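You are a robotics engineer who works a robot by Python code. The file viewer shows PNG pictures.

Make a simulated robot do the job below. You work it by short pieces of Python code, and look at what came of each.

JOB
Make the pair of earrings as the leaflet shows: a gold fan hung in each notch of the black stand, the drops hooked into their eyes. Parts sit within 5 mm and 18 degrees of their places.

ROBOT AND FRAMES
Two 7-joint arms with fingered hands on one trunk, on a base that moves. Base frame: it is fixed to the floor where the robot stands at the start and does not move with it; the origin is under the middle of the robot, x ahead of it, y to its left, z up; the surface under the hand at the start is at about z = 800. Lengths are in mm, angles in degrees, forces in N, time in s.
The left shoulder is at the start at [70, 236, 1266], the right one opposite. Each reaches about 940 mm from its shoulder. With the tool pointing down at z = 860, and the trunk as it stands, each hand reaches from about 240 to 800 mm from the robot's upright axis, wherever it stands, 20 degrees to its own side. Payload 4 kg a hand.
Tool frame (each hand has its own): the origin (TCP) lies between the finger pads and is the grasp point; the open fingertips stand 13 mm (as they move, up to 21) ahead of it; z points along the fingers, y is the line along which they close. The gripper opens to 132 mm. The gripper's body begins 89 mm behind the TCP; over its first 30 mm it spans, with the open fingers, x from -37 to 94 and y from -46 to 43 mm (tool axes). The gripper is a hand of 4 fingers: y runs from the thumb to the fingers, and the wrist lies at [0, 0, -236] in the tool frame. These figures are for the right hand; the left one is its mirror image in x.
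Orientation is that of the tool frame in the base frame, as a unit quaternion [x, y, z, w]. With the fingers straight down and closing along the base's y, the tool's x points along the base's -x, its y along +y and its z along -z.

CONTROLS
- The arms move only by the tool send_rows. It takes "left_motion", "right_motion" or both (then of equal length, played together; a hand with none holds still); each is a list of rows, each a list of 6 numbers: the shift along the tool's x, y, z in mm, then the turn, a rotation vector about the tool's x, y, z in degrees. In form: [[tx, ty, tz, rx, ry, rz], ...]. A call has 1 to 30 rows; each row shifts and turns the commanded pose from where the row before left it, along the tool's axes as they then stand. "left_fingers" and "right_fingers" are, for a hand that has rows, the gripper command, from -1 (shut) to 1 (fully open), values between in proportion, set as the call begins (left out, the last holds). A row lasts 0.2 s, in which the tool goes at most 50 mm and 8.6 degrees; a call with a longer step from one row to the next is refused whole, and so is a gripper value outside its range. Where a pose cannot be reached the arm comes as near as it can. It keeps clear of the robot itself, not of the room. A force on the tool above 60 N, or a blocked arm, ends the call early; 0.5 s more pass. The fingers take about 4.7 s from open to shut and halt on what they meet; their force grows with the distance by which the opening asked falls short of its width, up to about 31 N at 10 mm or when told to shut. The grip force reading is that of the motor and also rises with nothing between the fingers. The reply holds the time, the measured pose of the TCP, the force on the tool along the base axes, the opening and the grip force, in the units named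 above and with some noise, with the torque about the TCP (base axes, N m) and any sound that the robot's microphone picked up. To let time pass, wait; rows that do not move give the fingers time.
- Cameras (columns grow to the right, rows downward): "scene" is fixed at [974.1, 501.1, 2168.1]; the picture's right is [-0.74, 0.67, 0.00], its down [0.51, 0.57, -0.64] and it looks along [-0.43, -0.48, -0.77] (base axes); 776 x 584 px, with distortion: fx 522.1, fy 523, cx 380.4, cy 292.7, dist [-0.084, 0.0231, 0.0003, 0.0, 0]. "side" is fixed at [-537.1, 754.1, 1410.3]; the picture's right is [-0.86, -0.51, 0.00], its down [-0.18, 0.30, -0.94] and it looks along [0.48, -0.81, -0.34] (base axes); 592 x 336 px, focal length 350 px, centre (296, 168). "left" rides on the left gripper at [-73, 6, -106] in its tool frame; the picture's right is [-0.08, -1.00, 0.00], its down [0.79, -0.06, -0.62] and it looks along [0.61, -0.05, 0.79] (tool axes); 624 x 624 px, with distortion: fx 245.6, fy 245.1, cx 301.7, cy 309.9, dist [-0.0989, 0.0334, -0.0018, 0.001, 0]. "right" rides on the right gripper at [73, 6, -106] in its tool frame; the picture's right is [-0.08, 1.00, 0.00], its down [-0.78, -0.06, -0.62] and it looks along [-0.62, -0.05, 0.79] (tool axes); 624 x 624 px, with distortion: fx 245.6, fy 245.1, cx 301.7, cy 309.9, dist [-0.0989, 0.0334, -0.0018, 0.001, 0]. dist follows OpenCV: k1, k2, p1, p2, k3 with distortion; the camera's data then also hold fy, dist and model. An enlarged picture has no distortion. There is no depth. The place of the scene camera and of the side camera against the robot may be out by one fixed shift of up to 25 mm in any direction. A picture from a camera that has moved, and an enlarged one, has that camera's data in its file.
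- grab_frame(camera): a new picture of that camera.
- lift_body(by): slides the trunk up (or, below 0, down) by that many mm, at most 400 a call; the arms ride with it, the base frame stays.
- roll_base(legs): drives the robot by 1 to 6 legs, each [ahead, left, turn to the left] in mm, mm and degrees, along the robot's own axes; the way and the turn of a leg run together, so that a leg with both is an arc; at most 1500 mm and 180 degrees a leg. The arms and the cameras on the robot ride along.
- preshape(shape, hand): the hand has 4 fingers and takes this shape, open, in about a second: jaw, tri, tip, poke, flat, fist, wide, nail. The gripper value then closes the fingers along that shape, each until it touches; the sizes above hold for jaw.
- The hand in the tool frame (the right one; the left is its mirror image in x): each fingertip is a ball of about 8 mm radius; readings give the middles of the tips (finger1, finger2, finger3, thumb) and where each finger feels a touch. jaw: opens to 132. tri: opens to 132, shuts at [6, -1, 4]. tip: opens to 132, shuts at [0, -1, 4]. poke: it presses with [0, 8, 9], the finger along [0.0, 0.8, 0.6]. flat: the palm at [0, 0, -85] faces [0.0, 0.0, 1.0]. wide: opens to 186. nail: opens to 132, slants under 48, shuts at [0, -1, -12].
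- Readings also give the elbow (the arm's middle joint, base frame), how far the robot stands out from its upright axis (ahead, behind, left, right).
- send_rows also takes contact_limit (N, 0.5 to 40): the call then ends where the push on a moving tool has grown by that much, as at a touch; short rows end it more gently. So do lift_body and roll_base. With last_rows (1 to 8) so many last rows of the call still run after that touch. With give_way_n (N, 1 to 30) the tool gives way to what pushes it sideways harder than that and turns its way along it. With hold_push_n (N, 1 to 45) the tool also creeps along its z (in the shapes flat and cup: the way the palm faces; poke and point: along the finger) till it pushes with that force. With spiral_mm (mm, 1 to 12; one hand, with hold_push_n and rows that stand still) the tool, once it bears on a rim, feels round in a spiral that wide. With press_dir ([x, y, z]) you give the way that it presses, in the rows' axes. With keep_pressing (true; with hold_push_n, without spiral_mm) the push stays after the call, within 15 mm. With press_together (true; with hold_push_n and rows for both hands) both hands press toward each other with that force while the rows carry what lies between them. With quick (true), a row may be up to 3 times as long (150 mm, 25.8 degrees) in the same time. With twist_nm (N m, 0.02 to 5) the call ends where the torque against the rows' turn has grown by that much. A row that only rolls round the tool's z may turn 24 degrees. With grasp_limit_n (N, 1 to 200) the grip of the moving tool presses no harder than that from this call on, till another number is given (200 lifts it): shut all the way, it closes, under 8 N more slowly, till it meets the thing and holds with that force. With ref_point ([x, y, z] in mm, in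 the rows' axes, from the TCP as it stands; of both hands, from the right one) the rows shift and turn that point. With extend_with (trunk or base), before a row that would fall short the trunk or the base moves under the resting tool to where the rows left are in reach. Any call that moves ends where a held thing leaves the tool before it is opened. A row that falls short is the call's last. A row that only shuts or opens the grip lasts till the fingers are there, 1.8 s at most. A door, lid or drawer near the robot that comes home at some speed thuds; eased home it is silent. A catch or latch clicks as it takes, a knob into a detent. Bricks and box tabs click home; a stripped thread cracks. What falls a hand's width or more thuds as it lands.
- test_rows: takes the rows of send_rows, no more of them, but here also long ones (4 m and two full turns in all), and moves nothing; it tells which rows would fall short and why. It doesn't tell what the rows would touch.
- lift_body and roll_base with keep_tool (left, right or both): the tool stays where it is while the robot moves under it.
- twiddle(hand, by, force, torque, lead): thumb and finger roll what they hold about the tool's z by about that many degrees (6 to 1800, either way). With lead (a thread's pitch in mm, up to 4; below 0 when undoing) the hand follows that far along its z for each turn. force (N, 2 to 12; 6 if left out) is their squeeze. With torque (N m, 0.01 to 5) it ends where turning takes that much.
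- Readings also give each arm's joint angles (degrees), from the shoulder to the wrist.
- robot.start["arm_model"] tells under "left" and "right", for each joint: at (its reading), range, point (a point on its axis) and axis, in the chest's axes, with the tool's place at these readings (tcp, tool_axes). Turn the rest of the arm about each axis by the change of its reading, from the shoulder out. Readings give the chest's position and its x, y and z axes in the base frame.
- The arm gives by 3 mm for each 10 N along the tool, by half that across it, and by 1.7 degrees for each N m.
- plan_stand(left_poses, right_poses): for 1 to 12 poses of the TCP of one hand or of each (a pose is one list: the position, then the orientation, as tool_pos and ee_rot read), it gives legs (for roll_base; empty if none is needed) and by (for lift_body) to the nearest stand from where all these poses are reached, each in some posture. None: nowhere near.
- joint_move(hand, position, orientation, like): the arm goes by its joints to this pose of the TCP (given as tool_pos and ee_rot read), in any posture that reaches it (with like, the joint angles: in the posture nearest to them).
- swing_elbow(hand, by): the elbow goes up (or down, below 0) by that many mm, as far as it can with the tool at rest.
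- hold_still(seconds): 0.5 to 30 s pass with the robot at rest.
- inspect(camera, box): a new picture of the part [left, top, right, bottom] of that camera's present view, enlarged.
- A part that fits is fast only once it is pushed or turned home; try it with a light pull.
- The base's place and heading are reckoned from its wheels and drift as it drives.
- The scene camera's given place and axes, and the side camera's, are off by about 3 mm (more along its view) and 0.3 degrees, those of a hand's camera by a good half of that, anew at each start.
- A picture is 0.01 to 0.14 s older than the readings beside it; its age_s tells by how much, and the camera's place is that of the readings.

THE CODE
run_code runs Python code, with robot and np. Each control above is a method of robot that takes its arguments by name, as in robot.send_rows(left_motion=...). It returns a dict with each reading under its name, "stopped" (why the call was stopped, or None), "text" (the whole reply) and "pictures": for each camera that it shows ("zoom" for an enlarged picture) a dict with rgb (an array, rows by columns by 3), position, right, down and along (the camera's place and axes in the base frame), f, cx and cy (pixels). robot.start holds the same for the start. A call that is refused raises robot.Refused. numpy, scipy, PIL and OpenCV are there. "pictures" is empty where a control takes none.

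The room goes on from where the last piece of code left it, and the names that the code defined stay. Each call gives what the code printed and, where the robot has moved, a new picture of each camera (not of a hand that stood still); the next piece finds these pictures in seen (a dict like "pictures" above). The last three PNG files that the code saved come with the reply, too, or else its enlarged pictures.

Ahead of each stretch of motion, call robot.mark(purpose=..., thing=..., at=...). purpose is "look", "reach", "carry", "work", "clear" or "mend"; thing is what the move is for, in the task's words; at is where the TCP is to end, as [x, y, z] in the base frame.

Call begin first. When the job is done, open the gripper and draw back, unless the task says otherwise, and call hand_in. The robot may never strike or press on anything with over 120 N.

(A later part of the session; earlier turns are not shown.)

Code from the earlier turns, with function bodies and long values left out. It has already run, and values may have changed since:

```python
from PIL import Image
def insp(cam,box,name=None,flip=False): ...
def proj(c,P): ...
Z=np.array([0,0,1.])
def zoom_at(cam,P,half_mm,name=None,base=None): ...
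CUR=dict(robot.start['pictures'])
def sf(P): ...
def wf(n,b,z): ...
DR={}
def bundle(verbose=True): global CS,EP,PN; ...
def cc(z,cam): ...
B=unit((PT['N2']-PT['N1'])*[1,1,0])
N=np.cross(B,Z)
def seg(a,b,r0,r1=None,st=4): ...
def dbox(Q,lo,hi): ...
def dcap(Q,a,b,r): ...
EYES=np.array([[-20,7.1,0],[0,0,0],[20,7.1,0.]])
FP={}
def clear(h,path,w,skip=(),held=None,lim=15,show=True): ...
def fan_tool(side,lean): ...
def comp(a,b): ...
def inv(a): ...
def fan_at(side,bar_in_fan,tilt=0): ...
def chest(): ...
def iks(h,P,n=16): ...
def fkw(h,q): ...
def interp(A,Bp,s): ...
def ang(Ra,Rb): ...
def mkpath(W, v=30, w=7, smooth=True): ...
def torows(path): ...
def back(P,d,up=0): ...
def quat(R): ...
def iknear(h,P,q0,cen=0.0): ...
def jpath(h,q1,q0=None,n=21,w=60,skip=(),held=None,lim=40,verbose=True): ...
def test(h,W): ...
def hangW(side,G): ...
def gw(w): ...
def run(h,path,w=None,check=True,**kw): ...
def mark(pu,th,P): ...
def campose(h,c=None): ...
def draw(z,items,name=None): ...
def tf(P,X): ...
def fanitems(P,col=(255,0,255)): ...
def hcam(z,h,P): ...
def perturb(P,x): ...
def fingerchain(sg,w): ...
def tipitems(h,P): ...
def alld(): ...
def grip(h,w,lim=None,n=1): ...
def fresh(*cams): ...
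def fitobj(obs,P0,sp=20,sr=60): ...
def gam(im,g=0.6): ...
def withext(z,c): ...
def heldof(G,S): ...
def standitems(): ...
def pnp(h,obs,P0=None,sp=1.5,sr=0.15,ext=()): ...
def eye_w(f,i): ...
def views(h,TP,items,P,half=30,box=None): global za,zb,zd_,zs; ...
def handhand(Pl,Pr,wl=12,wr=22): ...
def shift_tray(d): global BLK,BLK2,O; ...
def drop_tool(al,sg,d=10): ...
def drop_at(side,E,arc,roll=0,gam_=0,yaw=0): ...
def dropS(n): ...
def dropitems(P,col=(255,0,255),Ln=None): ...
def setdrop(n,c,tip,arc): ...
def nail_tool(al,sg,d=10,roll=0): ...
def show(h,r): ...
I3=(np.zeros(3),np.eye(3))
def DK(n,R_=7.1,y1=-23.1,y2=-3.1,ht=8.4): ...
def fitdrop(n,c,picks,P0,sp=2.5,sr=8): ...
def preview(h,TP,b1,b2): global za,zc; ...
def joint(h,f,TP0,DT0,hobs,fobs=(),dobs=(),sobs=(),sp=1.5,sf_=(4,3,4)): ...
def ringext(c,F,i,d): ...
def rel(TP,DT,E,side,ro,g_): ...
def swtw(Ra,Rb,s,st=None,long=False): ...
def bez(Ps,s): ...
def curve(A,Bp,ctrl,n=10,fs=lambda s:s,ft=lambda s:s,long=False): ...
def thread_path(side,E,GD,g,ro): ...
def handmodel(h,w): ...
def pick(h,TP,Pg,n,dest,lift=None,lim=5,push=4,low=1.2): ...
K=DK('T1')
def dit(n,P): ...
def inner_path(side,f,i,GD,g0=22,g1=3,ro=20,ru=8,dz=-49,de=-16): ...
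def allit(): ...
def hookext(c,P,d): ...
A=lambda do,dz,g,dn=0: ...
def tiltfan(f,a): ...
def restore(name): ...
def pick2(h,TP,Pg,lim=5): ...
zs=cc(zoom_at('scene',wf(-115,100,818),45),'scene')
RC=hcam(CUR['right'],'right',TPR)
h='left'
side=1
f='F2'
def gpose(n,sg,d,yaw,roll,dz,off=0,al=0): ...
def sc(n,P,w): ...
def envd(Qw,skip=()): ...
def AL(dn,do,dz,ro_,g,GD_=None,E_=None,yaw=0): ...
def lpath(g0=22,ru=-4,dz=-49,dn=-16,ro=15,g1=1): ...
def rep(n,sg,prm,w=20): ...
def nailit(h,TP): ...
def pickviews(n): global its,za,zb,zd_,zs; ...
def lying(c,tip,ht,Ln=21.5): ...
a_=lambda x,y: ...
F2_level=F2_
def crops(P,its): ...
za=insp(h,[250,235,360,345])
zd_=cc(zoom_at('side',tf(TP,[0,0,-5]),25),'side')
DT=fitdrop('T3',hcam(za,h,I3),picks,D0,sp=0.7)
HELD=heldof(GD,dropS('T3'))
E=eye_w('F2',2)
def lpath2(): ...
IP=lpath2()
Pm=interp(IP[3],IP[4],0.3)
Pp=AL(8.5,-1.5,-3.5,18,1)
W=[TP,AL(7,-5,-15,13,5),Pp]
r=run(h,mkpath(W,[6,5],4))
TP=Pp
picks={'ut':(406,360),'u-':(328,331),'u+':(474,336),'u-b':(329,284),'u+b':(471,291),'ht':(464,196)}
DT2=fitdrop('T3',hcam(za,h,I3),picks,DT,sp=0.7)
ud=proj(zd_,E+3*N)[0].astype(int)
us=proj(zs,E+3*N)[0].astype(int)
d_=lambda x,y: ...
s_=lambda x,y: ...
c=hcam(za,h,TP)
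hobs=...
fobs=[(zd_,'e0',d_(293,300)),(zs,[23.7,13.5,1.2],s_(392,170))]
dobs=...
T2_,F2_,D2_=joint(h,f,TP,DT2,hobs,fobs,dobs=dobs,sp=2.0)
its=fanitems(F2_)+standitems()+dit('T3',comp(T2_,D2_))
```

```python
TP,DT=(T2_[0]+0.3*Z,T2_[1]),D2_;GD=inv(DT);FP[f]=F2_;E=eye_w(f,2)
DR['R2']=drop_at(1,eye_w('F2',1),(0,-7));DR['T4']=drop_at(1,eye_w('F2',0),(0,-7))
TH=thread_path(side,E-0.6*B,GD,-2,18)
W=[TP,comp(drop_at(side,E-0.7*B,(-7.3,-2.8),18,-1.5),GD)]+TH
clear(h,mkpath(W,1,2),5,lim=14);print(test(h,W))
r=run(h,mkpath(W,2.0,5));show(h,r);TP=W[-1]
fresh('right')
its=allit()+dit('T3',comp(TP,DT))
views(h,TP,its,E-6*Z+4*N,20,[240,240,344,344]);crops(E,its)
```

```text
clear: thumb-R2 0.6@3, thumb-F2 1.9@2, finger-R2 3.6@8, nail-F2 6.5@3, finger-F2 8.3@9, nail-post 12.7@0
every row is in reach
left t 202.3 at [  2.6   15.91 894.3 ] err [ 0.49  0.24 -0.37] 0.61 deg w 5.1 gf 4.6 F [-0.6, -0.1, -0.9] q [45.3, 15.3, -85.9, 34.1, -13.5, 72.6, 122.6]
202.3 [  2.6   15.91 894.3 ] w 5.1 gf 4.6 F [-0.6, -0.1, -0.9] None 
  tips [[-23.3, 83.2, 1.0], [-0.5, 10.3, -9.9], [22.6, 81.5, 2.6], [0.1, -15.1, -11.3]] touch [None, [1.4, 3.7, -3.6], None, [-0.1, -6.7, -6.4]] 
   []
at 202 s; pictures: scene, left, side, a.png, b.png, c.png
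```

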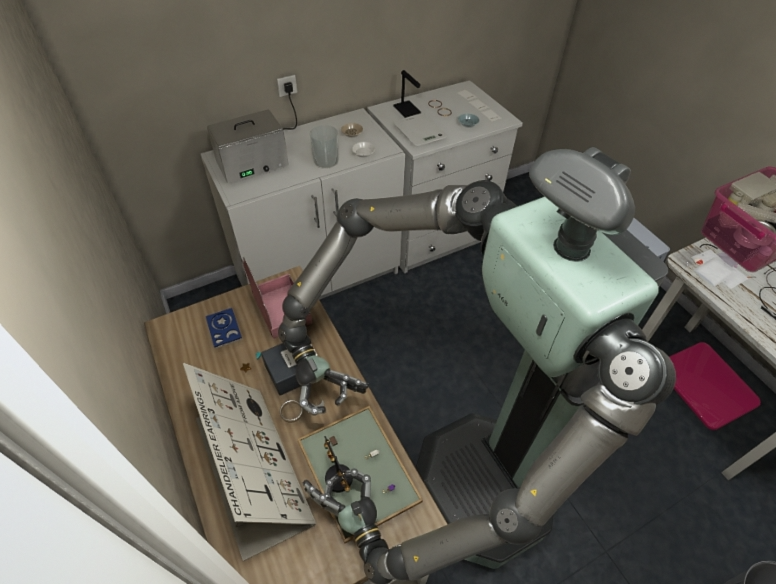

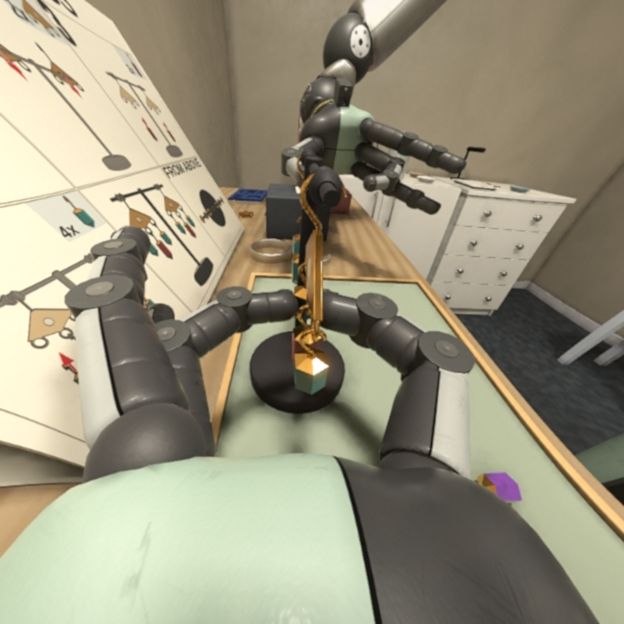

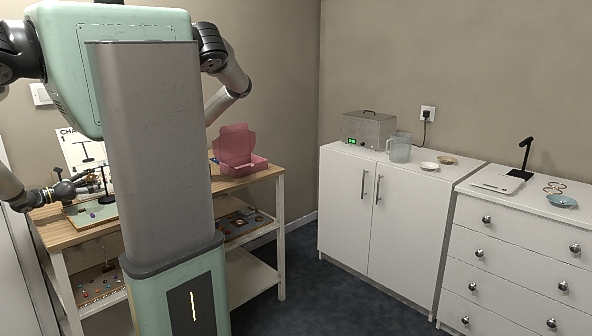

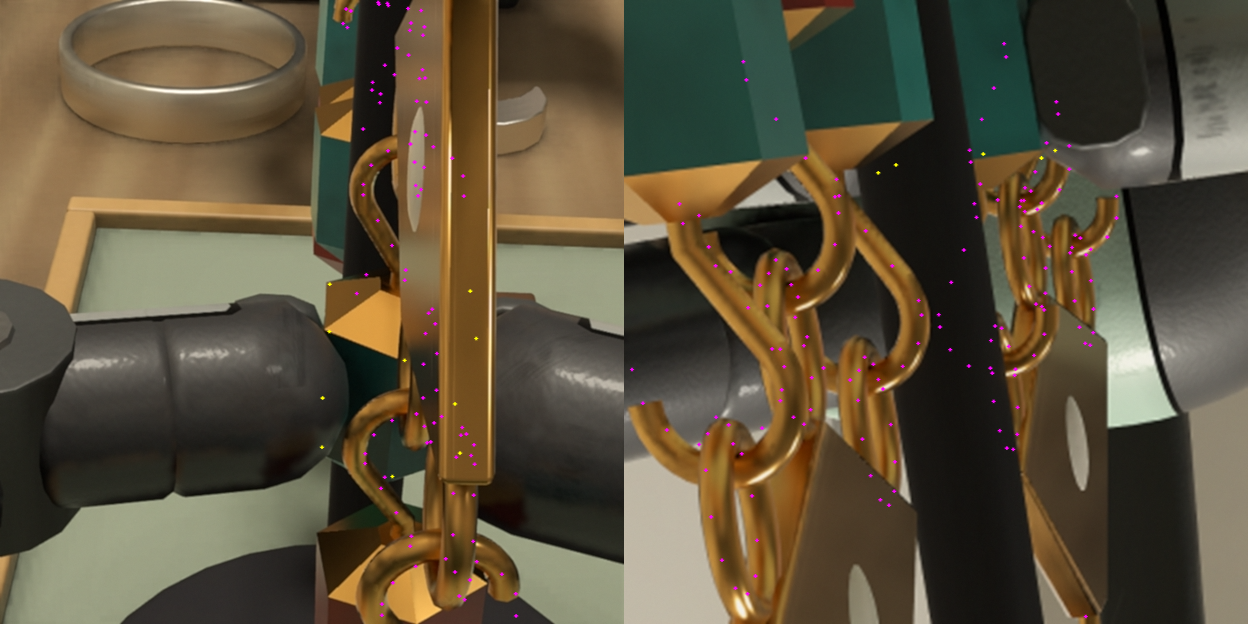

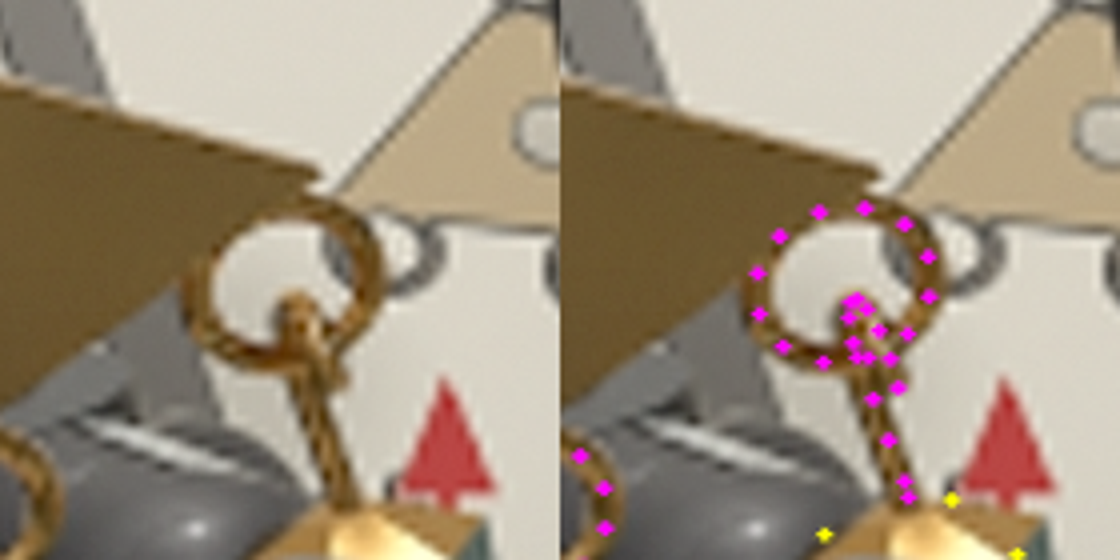

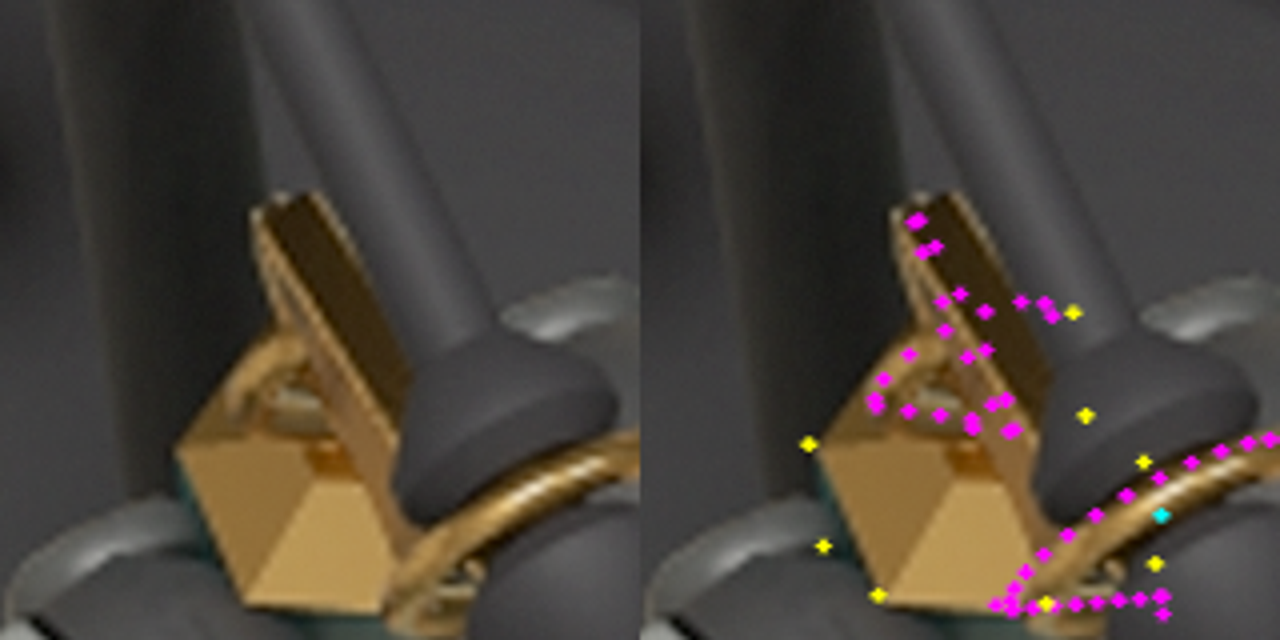

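```python
P1=(TP[0]-2.4*Z+1.3*B,TP[1])
P2=AL(-1.2,24,-7,0,3);P3=AL(-1.2,66,-3,0,9);P4=AL(-15,112,18,0,16)
c1_=clear(h,[P1],28,lim=20);assert min(v[0] for v in c1_.values())>3
r=run(h,[TP,interp(TP,P1,.5),P1]);show(h,r)
mark('clear','teal drop',P4)
r=grip(h,28,n=4);TP=P1
FP['F2']=F2_level
for n,i in(('T4',0),('R2',1),('T3',2)): DR[n]=drop_at(1,eye_w('F2',i),(0,-7))
clear(h,mkpath([P1,P2,P3,P4],4,2),28,lim=20);print(test(h,[P1,P2,P3,P4]))
fresh('left','right');its=allit();views(h,TP,its,eye_w('F2',1),34,[205,215,405,415])
```

```text
clear: thumb-R2 8.5@0, finger-R2 13.0@0, spare-leaflet 14.6@0, thumb-F2 15.4@0, block-rim 16.8@0, nail-R2 17.8@0, finger-F2 19.4@0, nail-F2 19.5@0
left t 203.7 at [  1.59  16.57 891.9 ] err [-0.51 -0.39 -0.37] 0.54 deg w 5.1 gf 5.1 F [0.8, 0.1, 0.4] q [45.3, 14.8, -86.0, 33.1, -13.4, 73.2, 122.6]
203.7 [  1.59  16.57 891.9 ] w 5.1 gf 5.1 F [0.8, 0.1, 0.4] None 
  tips [[-23.3, 83.2, 1.0], [-0.5, 10.3, -9.9], [22.6, 81.5, 2.6], [0.1, -15.1, -11.3]] touch [None, [0.9, 3.7, -4.7], None, [1.1, -7.0, -5.8]] 
   []
time: 205.9
left_tool_pos: [720.0, 78.7, 891.9]
left_ee_rot: [-0.563, -0.415, 0.568, -0.433]
left_ft_force: [0.5, -0.4, 0.3]
left_mean force: [-0.08, 0.02, 0.03]
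left_torque: [0.03, 0.0, -0.02]
left_grip_width: 26.8
left_gripper_force: 0.0
left_shape: nail
left_fingertips: [[-23.7, 101.4, -11.3], [-0.2, 20.8, -10.3], [22.8, 102.2, -11.9], [-0.6, -24.6, -12.2]]
left_joint angles: [45.3, 14.8, -86.0, 33.1, -13.4, 73.1, 122.6]
left_elbow: [571.9, 450.8, 1136.0]
left joints allow a turn about the tool's z of: [340.0, -70.0]
  clear: thumb-T3 6.1@0, thumb-T4 6.1@9, thumb-R2 7.2@4, finger-T4 8.1@10, finger-T3 8.3@0, nail-T3 8.4@2, nail-T4 8.4@12, nail-R2 9.0@6, finger-R2 9.4@5, thumb-F2 14.0@4, spare-leaflet 14.6@0, nail-F2 15.5@7, finger-F2 15.8@5, block-rim 16.8@0
every row is in reach
at 206 s; pictures: scene, left, side, a.png, b.png, c.png
```

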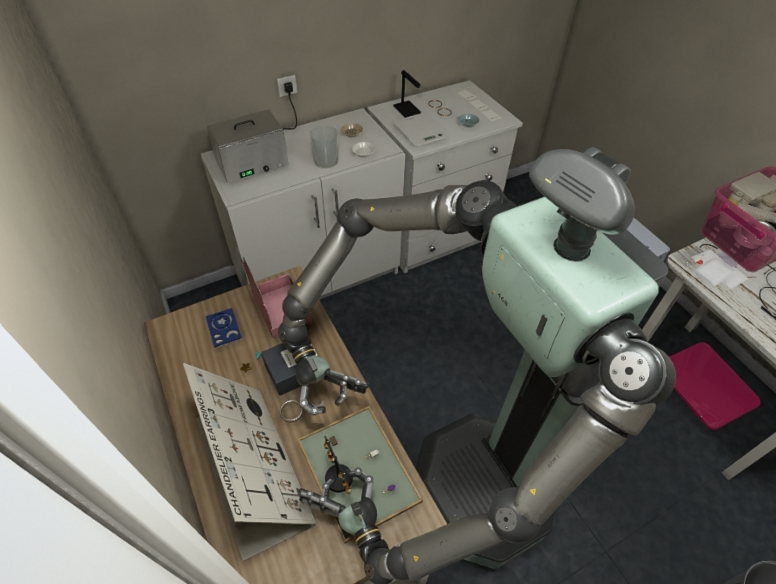

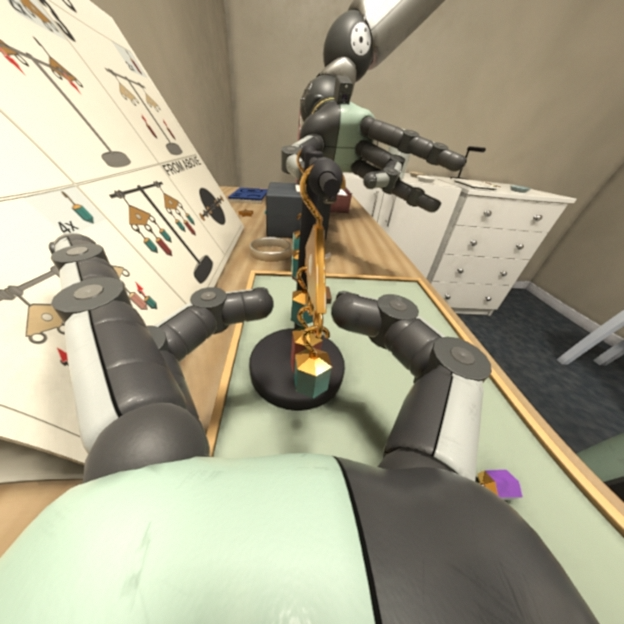

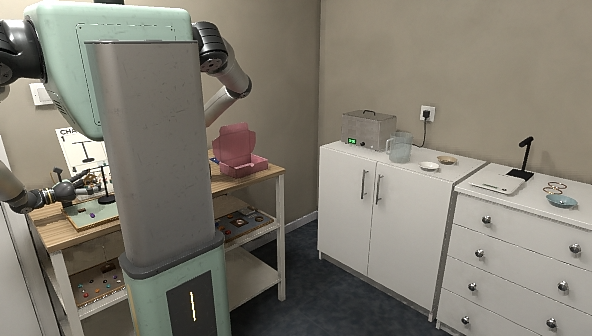

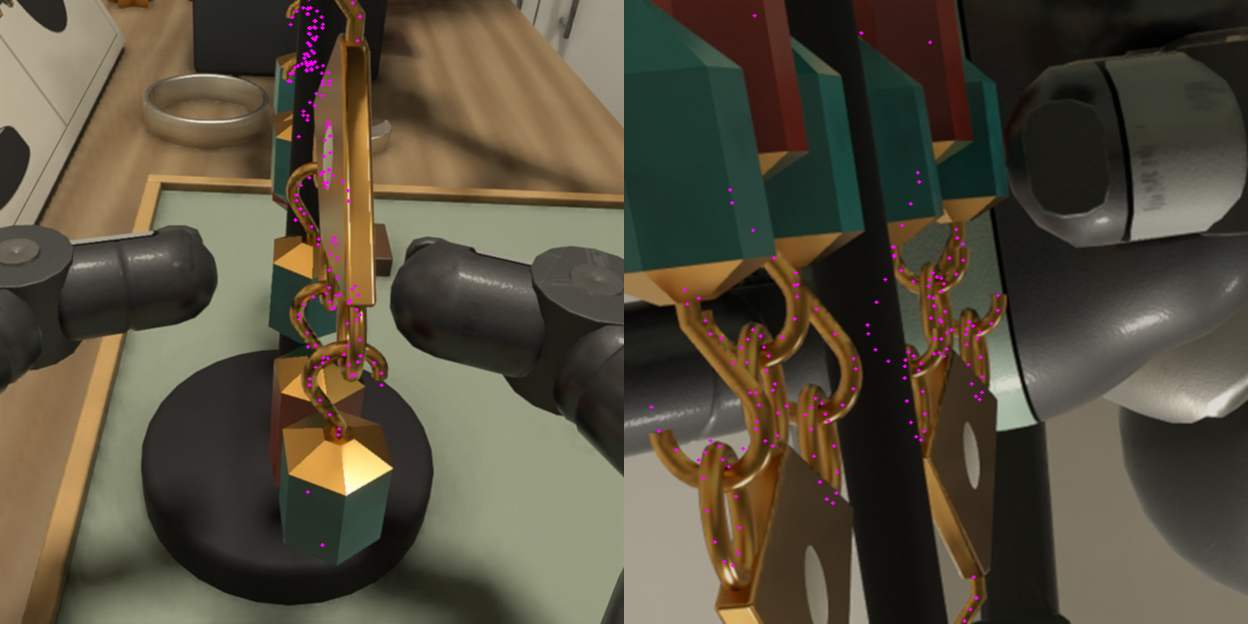

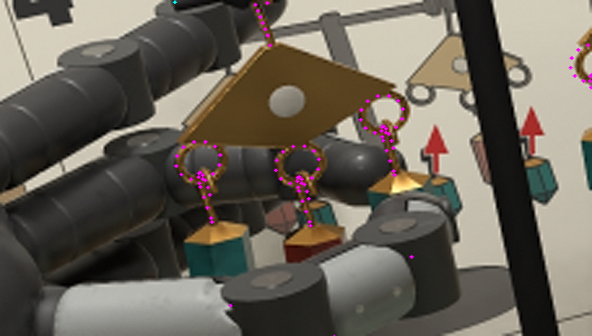

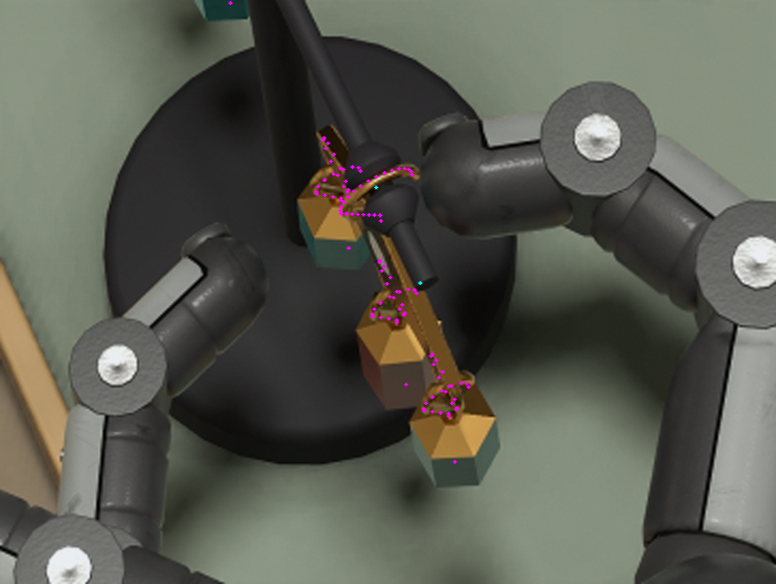

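```python
P2=AL(-2.2,24,-7,0,3);P3=AL(-2.4,66,-3,0,9);P4=AL(-20,112,18,0,16)
clear(h,mkpath([P1,P2,P3,P4],4,2),26.8,lim=12)
r=run(h,mkpath([P1,P2,P3,P4],[8,10,16],4));TP=P4;show(h,r)
fresh('left','right')
zd_=cc(zoom_at('side',wf(0,10,900),62),'side');Image.fromarray(zd_['rgb']).resize((1184,672),Image.BICUBIC).save('a.png')
zs=cc(zoom_at('scene',wf(0,0,905),85),'scene');Image.fromarray(gam(zs['rgb'],0.8)).save('b.png')
zb=insp('right',[190,180,310,300]);za=insp('left',[180,90,400,310])
Image.fromarray(gam(np.hstack([zb['rgb'][::-1,::-1],za['rgb']]),0.8)).save('c.png')
```

```text
clear: thumb-T3 5.5@0, finger-T4 6.4@10, thumb-T4 6.6@9, thumb-R2 7.2@4, finger-T3 7.7@0, nail-T3 7.9@1, finger-R2 8.1@5, nail-T4 8.6@12, nail-R2 8.7@7
left t 209.4 at [-16.05 134.85 917.5 ] err [1.85 0.98 0.43] 0.42 deg w 27.3 gf 0.0 F [0.2, 0.0, 0.3] q [53.5, 42.0, -90.9, 67.9, -22.1, 52.8, 123.1]
209.4 [-16.05 134.85 917.5 ] w 27.3 gf 0.0 F [0.2, 0.0, 0.3] None 
  tips [[-23.7, 101.4, -11.3], [-0.2, 20.8, -10.3], [22.8, 102.2, -11.9], [-0.6, -24.6, -12.2]] touch None 
   []
at 209 s; pictures: scene, left, side, a.png, b.png, c.png
```

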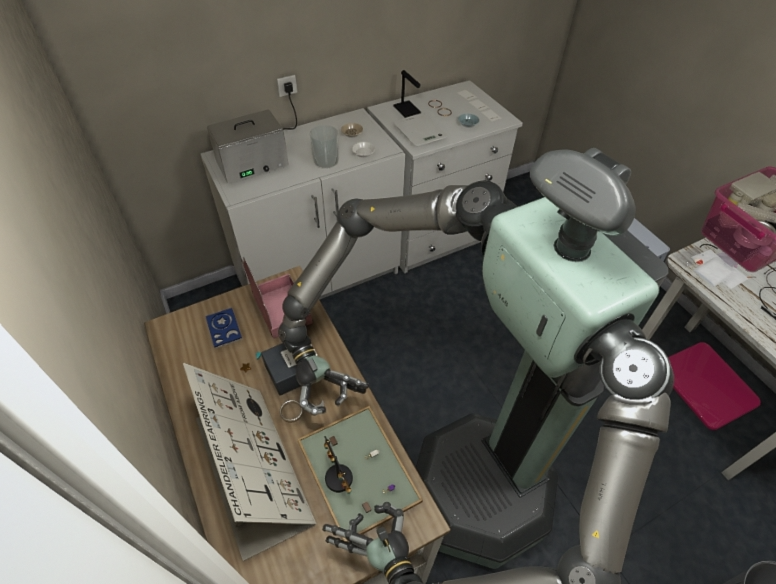

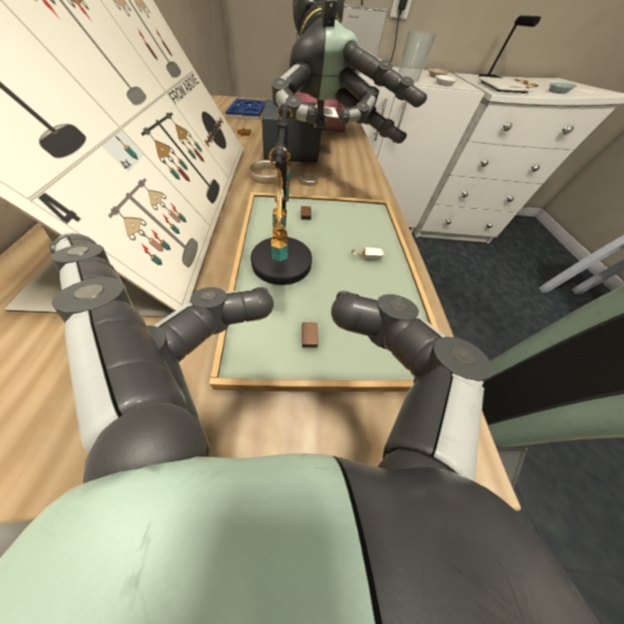

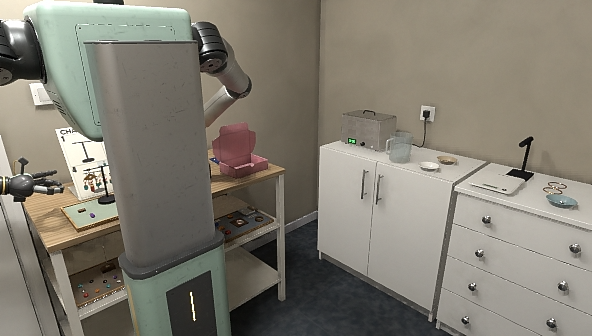

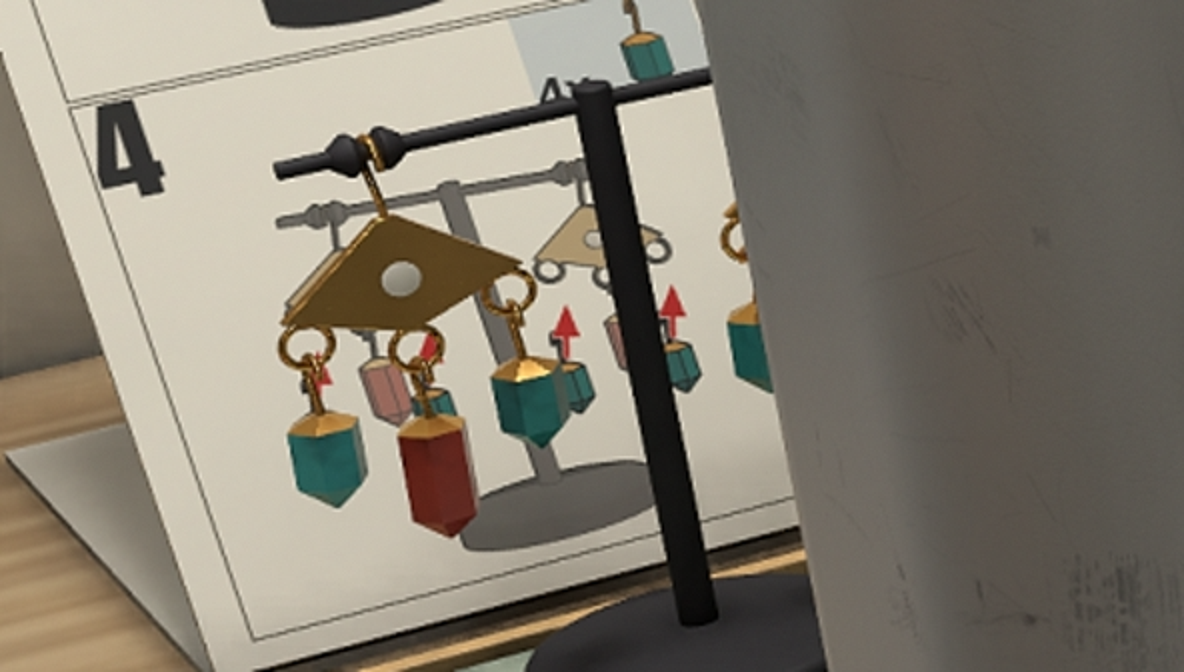

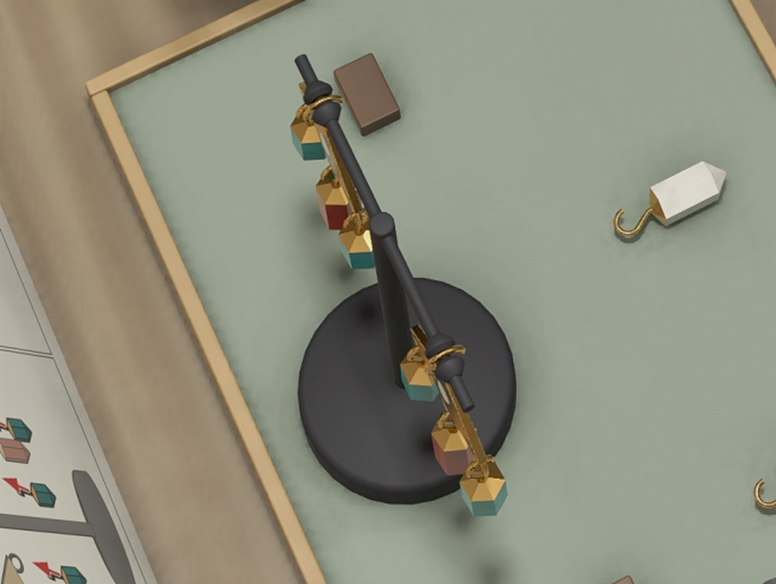

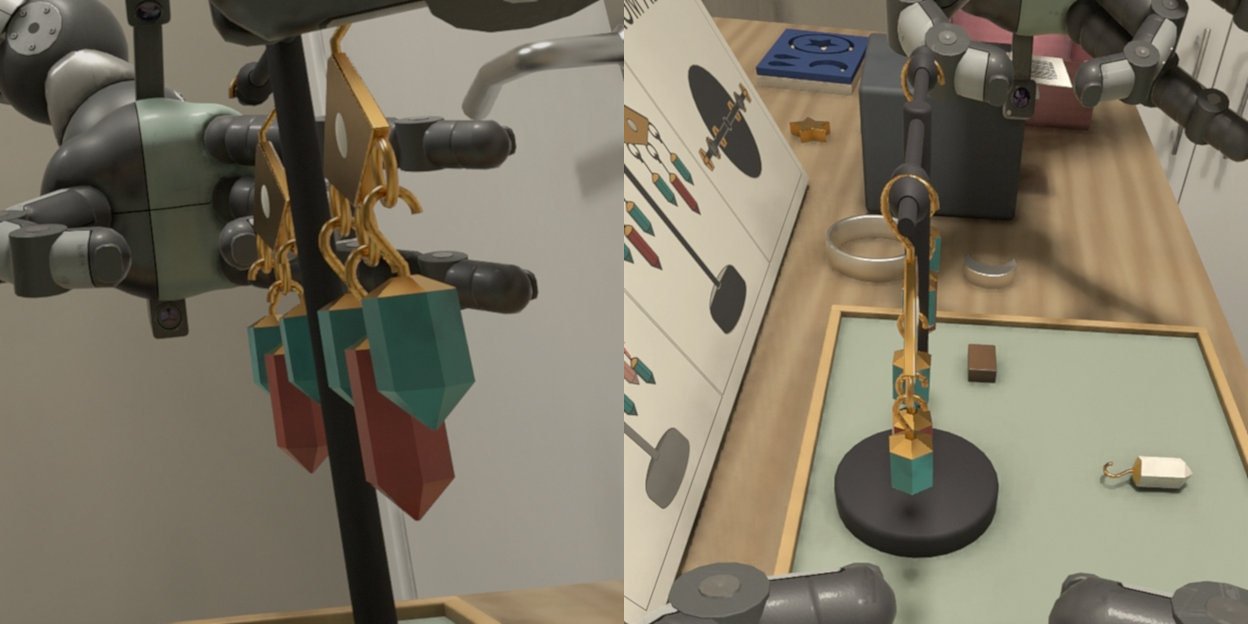

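```python
fresh('scene','side','left','right')
s0=robot.start['pictures']['scene']['rgb'];s1=CUR['scene']['rgb']
cr=lambda im:im[250:584,140:460]
Image.fromarray(np.hstack([cr(s0),cr(s1)])).resize((1600,835),Image.BICUBIC).save('a.png')
ideal=[]
for nm,b,sd in(('F1',-45.1,-1),('F2',45.1,1)):
    F=(wf(0,b,906.7),np.column_stack([-B,Z,-N]));print(nm,'measured vs ideal',sf(FP[nm][0])-sf(F[0]),'%.1f deg'%ang(FP[nm][1],F[1]))
    ideal+=fanitems(F)
    for i,n in enumerate(('T','R','T')): ideal+=dit(n,drop_at(sd,tf(F,EYES[i]),(0,-7)))
zs=cc(zoom_at('scene',wf(0,0,905),70),'scene');Image.fromarray(gam(draw(zs,ideal),0.8)).resize((1164,876),Image.BICUBIC).save('b.png')
zd_=cc(zoom_at('side',wf(0,25,900),55),'side');zb=withext(insp('right',[190,185,305,300]),RC)
i1=np.array(Image.fromarray(draw(zd_,ideal)[:,130:466]).resize((624,624),Image.BICUBIC))
Image.fromarray(np.hstack([i1,gam(draw(zb,ideal)[::-1,::-1],0.8)])).save('c.png')
```

```text
F1 measured vs ideal [0.58 2.35 0.44] 1.2 deg
F2 measured vs ideal [-0.36 -0.61  0.29] 1.5 deg
at 209 s; pictures: a.png, b.png, c.png
```

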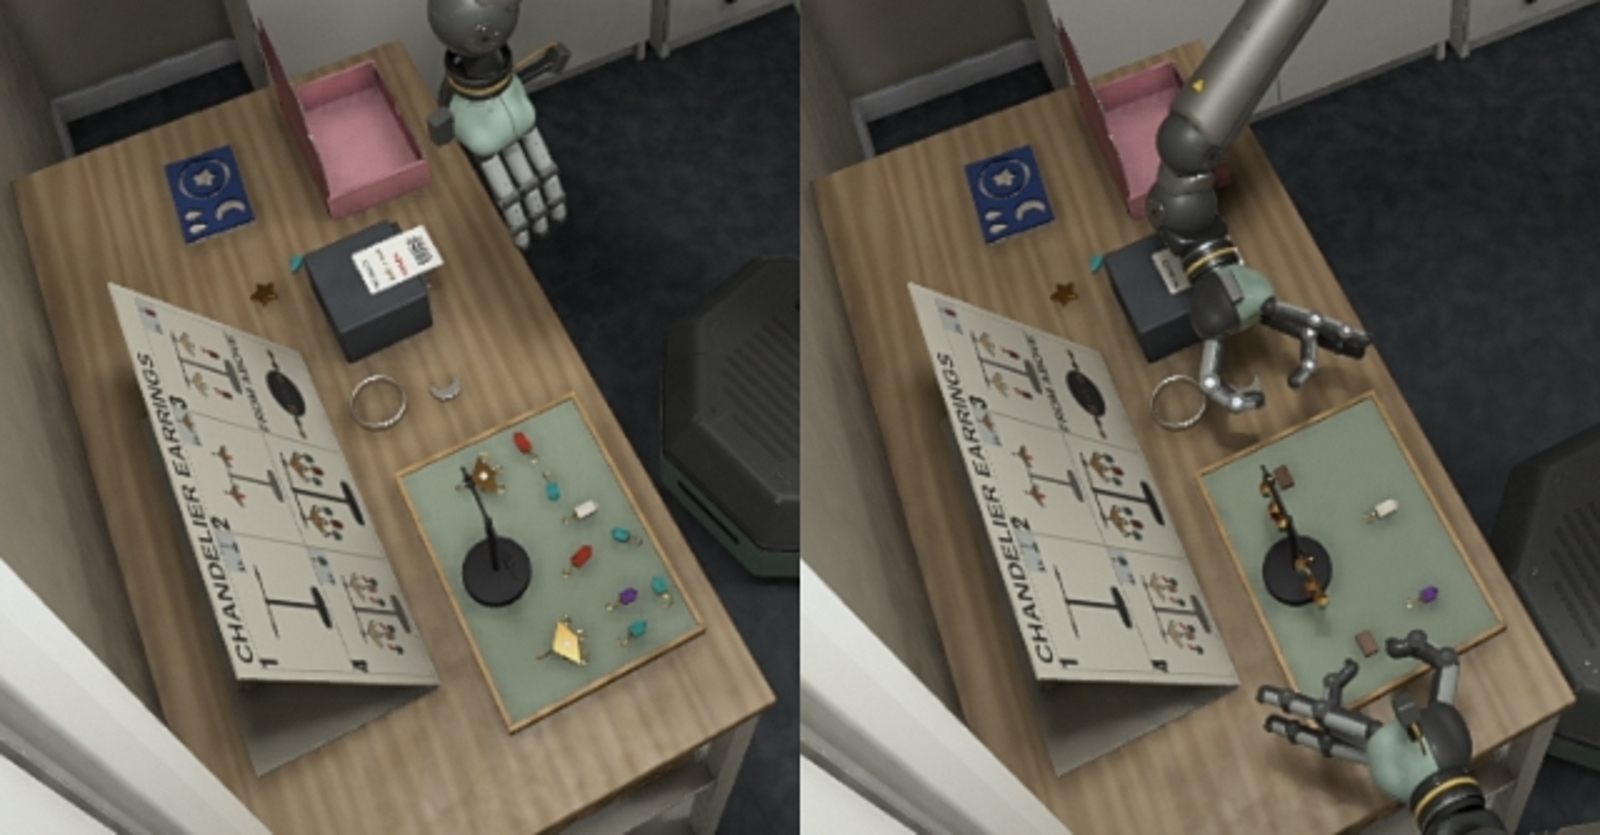

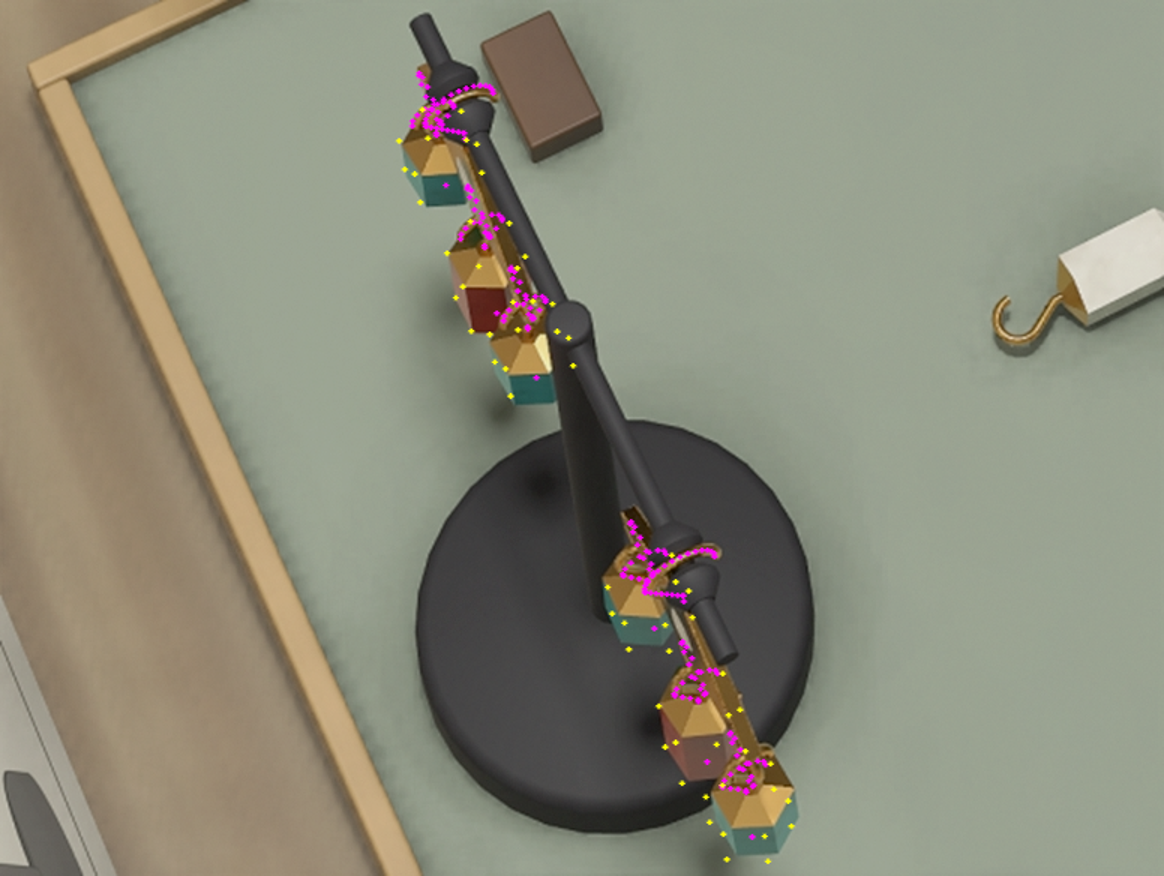

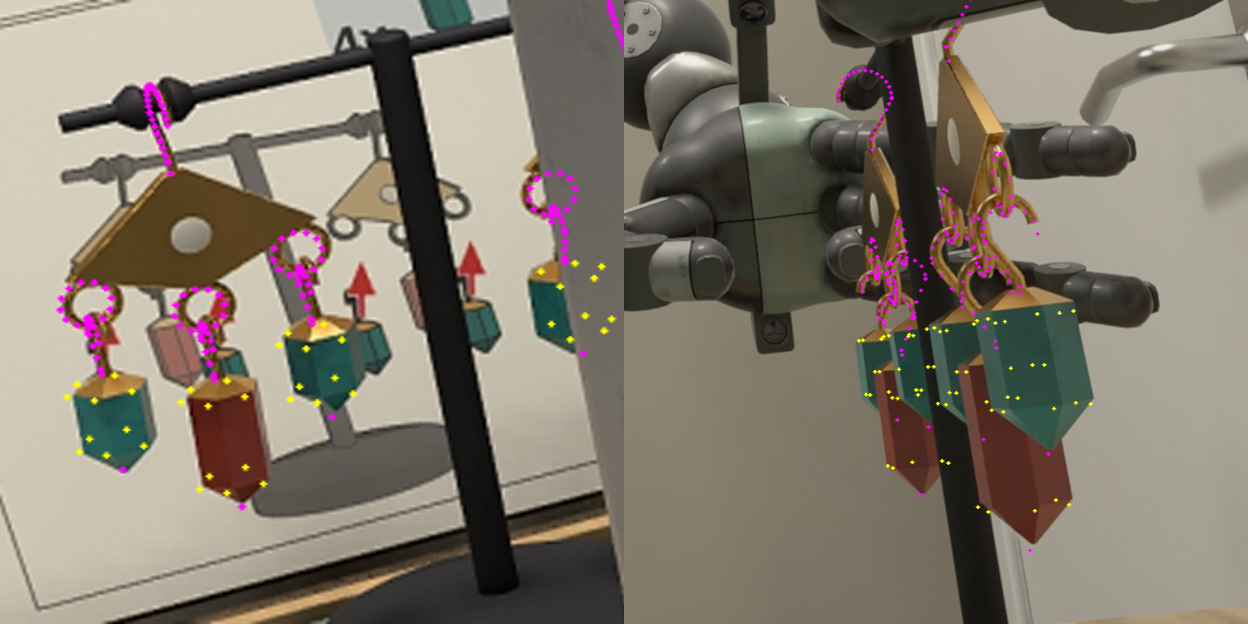

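```python
z1=insp('left',[105,165,215,275]);z2=insp('left',[130,95,240,205])
Image.fromarray(np.hstack([z1['rgb'],z2['rgb']])).save('a.png')
z3=insp('scene',[232,385,332,460]);z4=insp('scene',[245,455,345,530])
Image.fromarray(np.hstack([np.rot90(z4['rgb'],-1),np.rot90(z3['rgb'],-1)])).save('b.png')
```

```text
at 209 s; pictures: a.png, b.png
```

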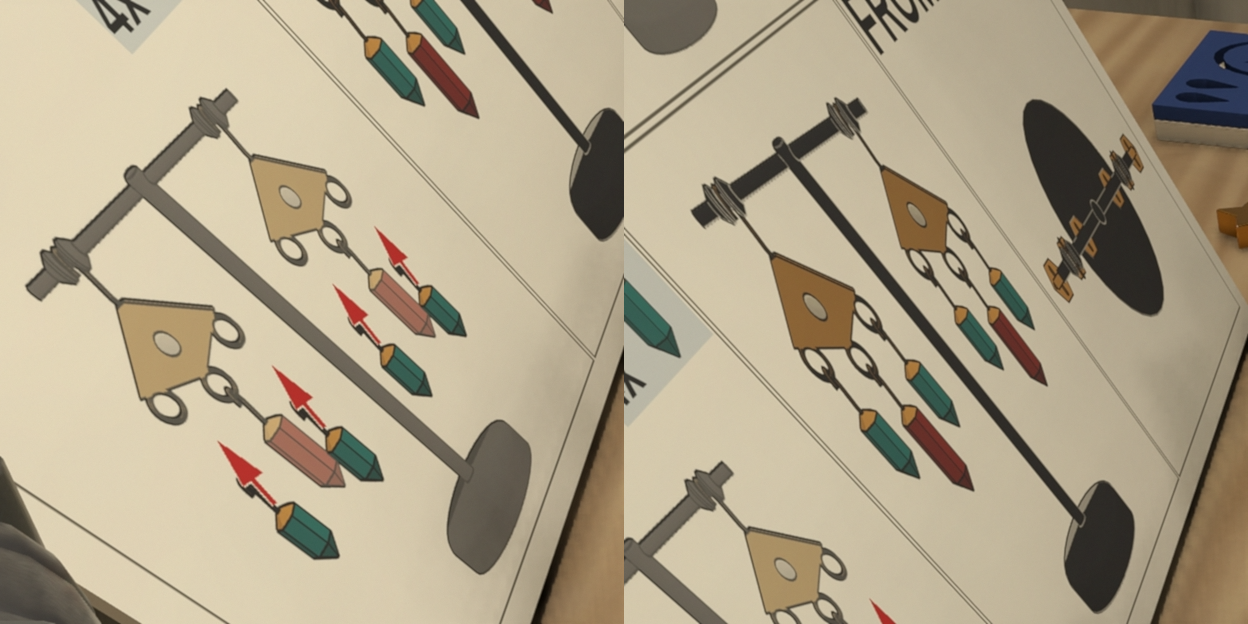

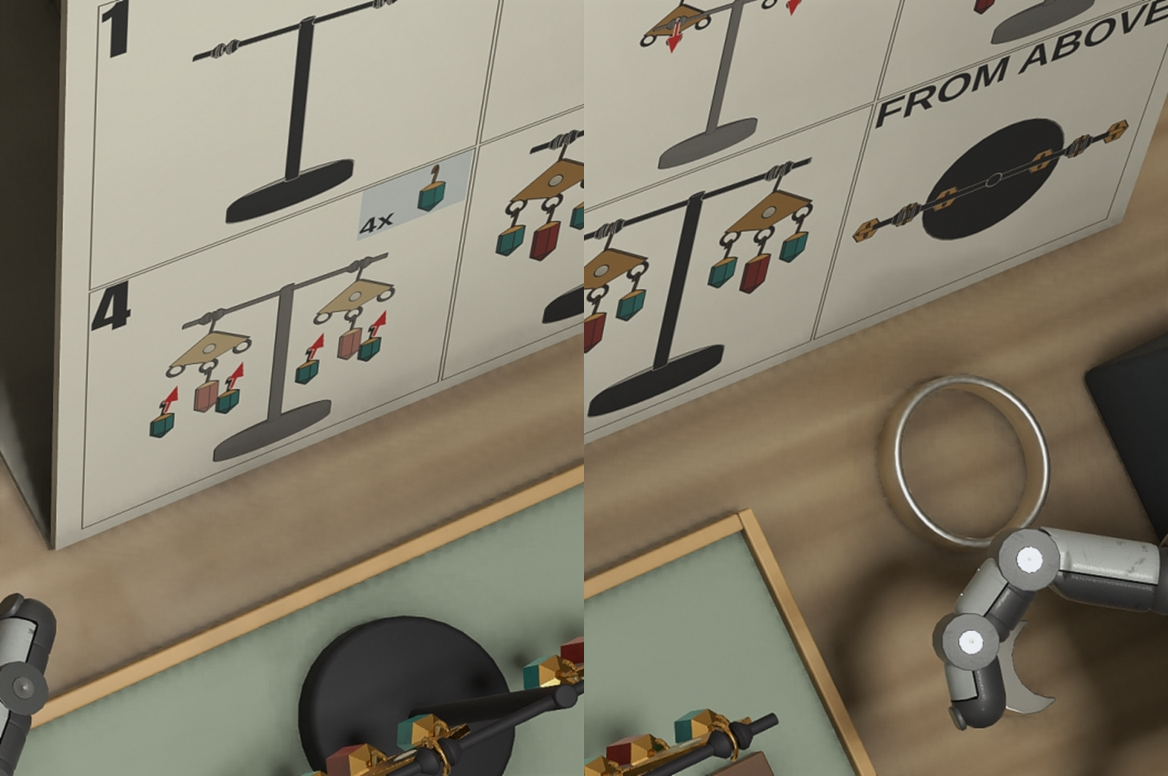

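Request:
hand_in()

```text
Handed in.
```

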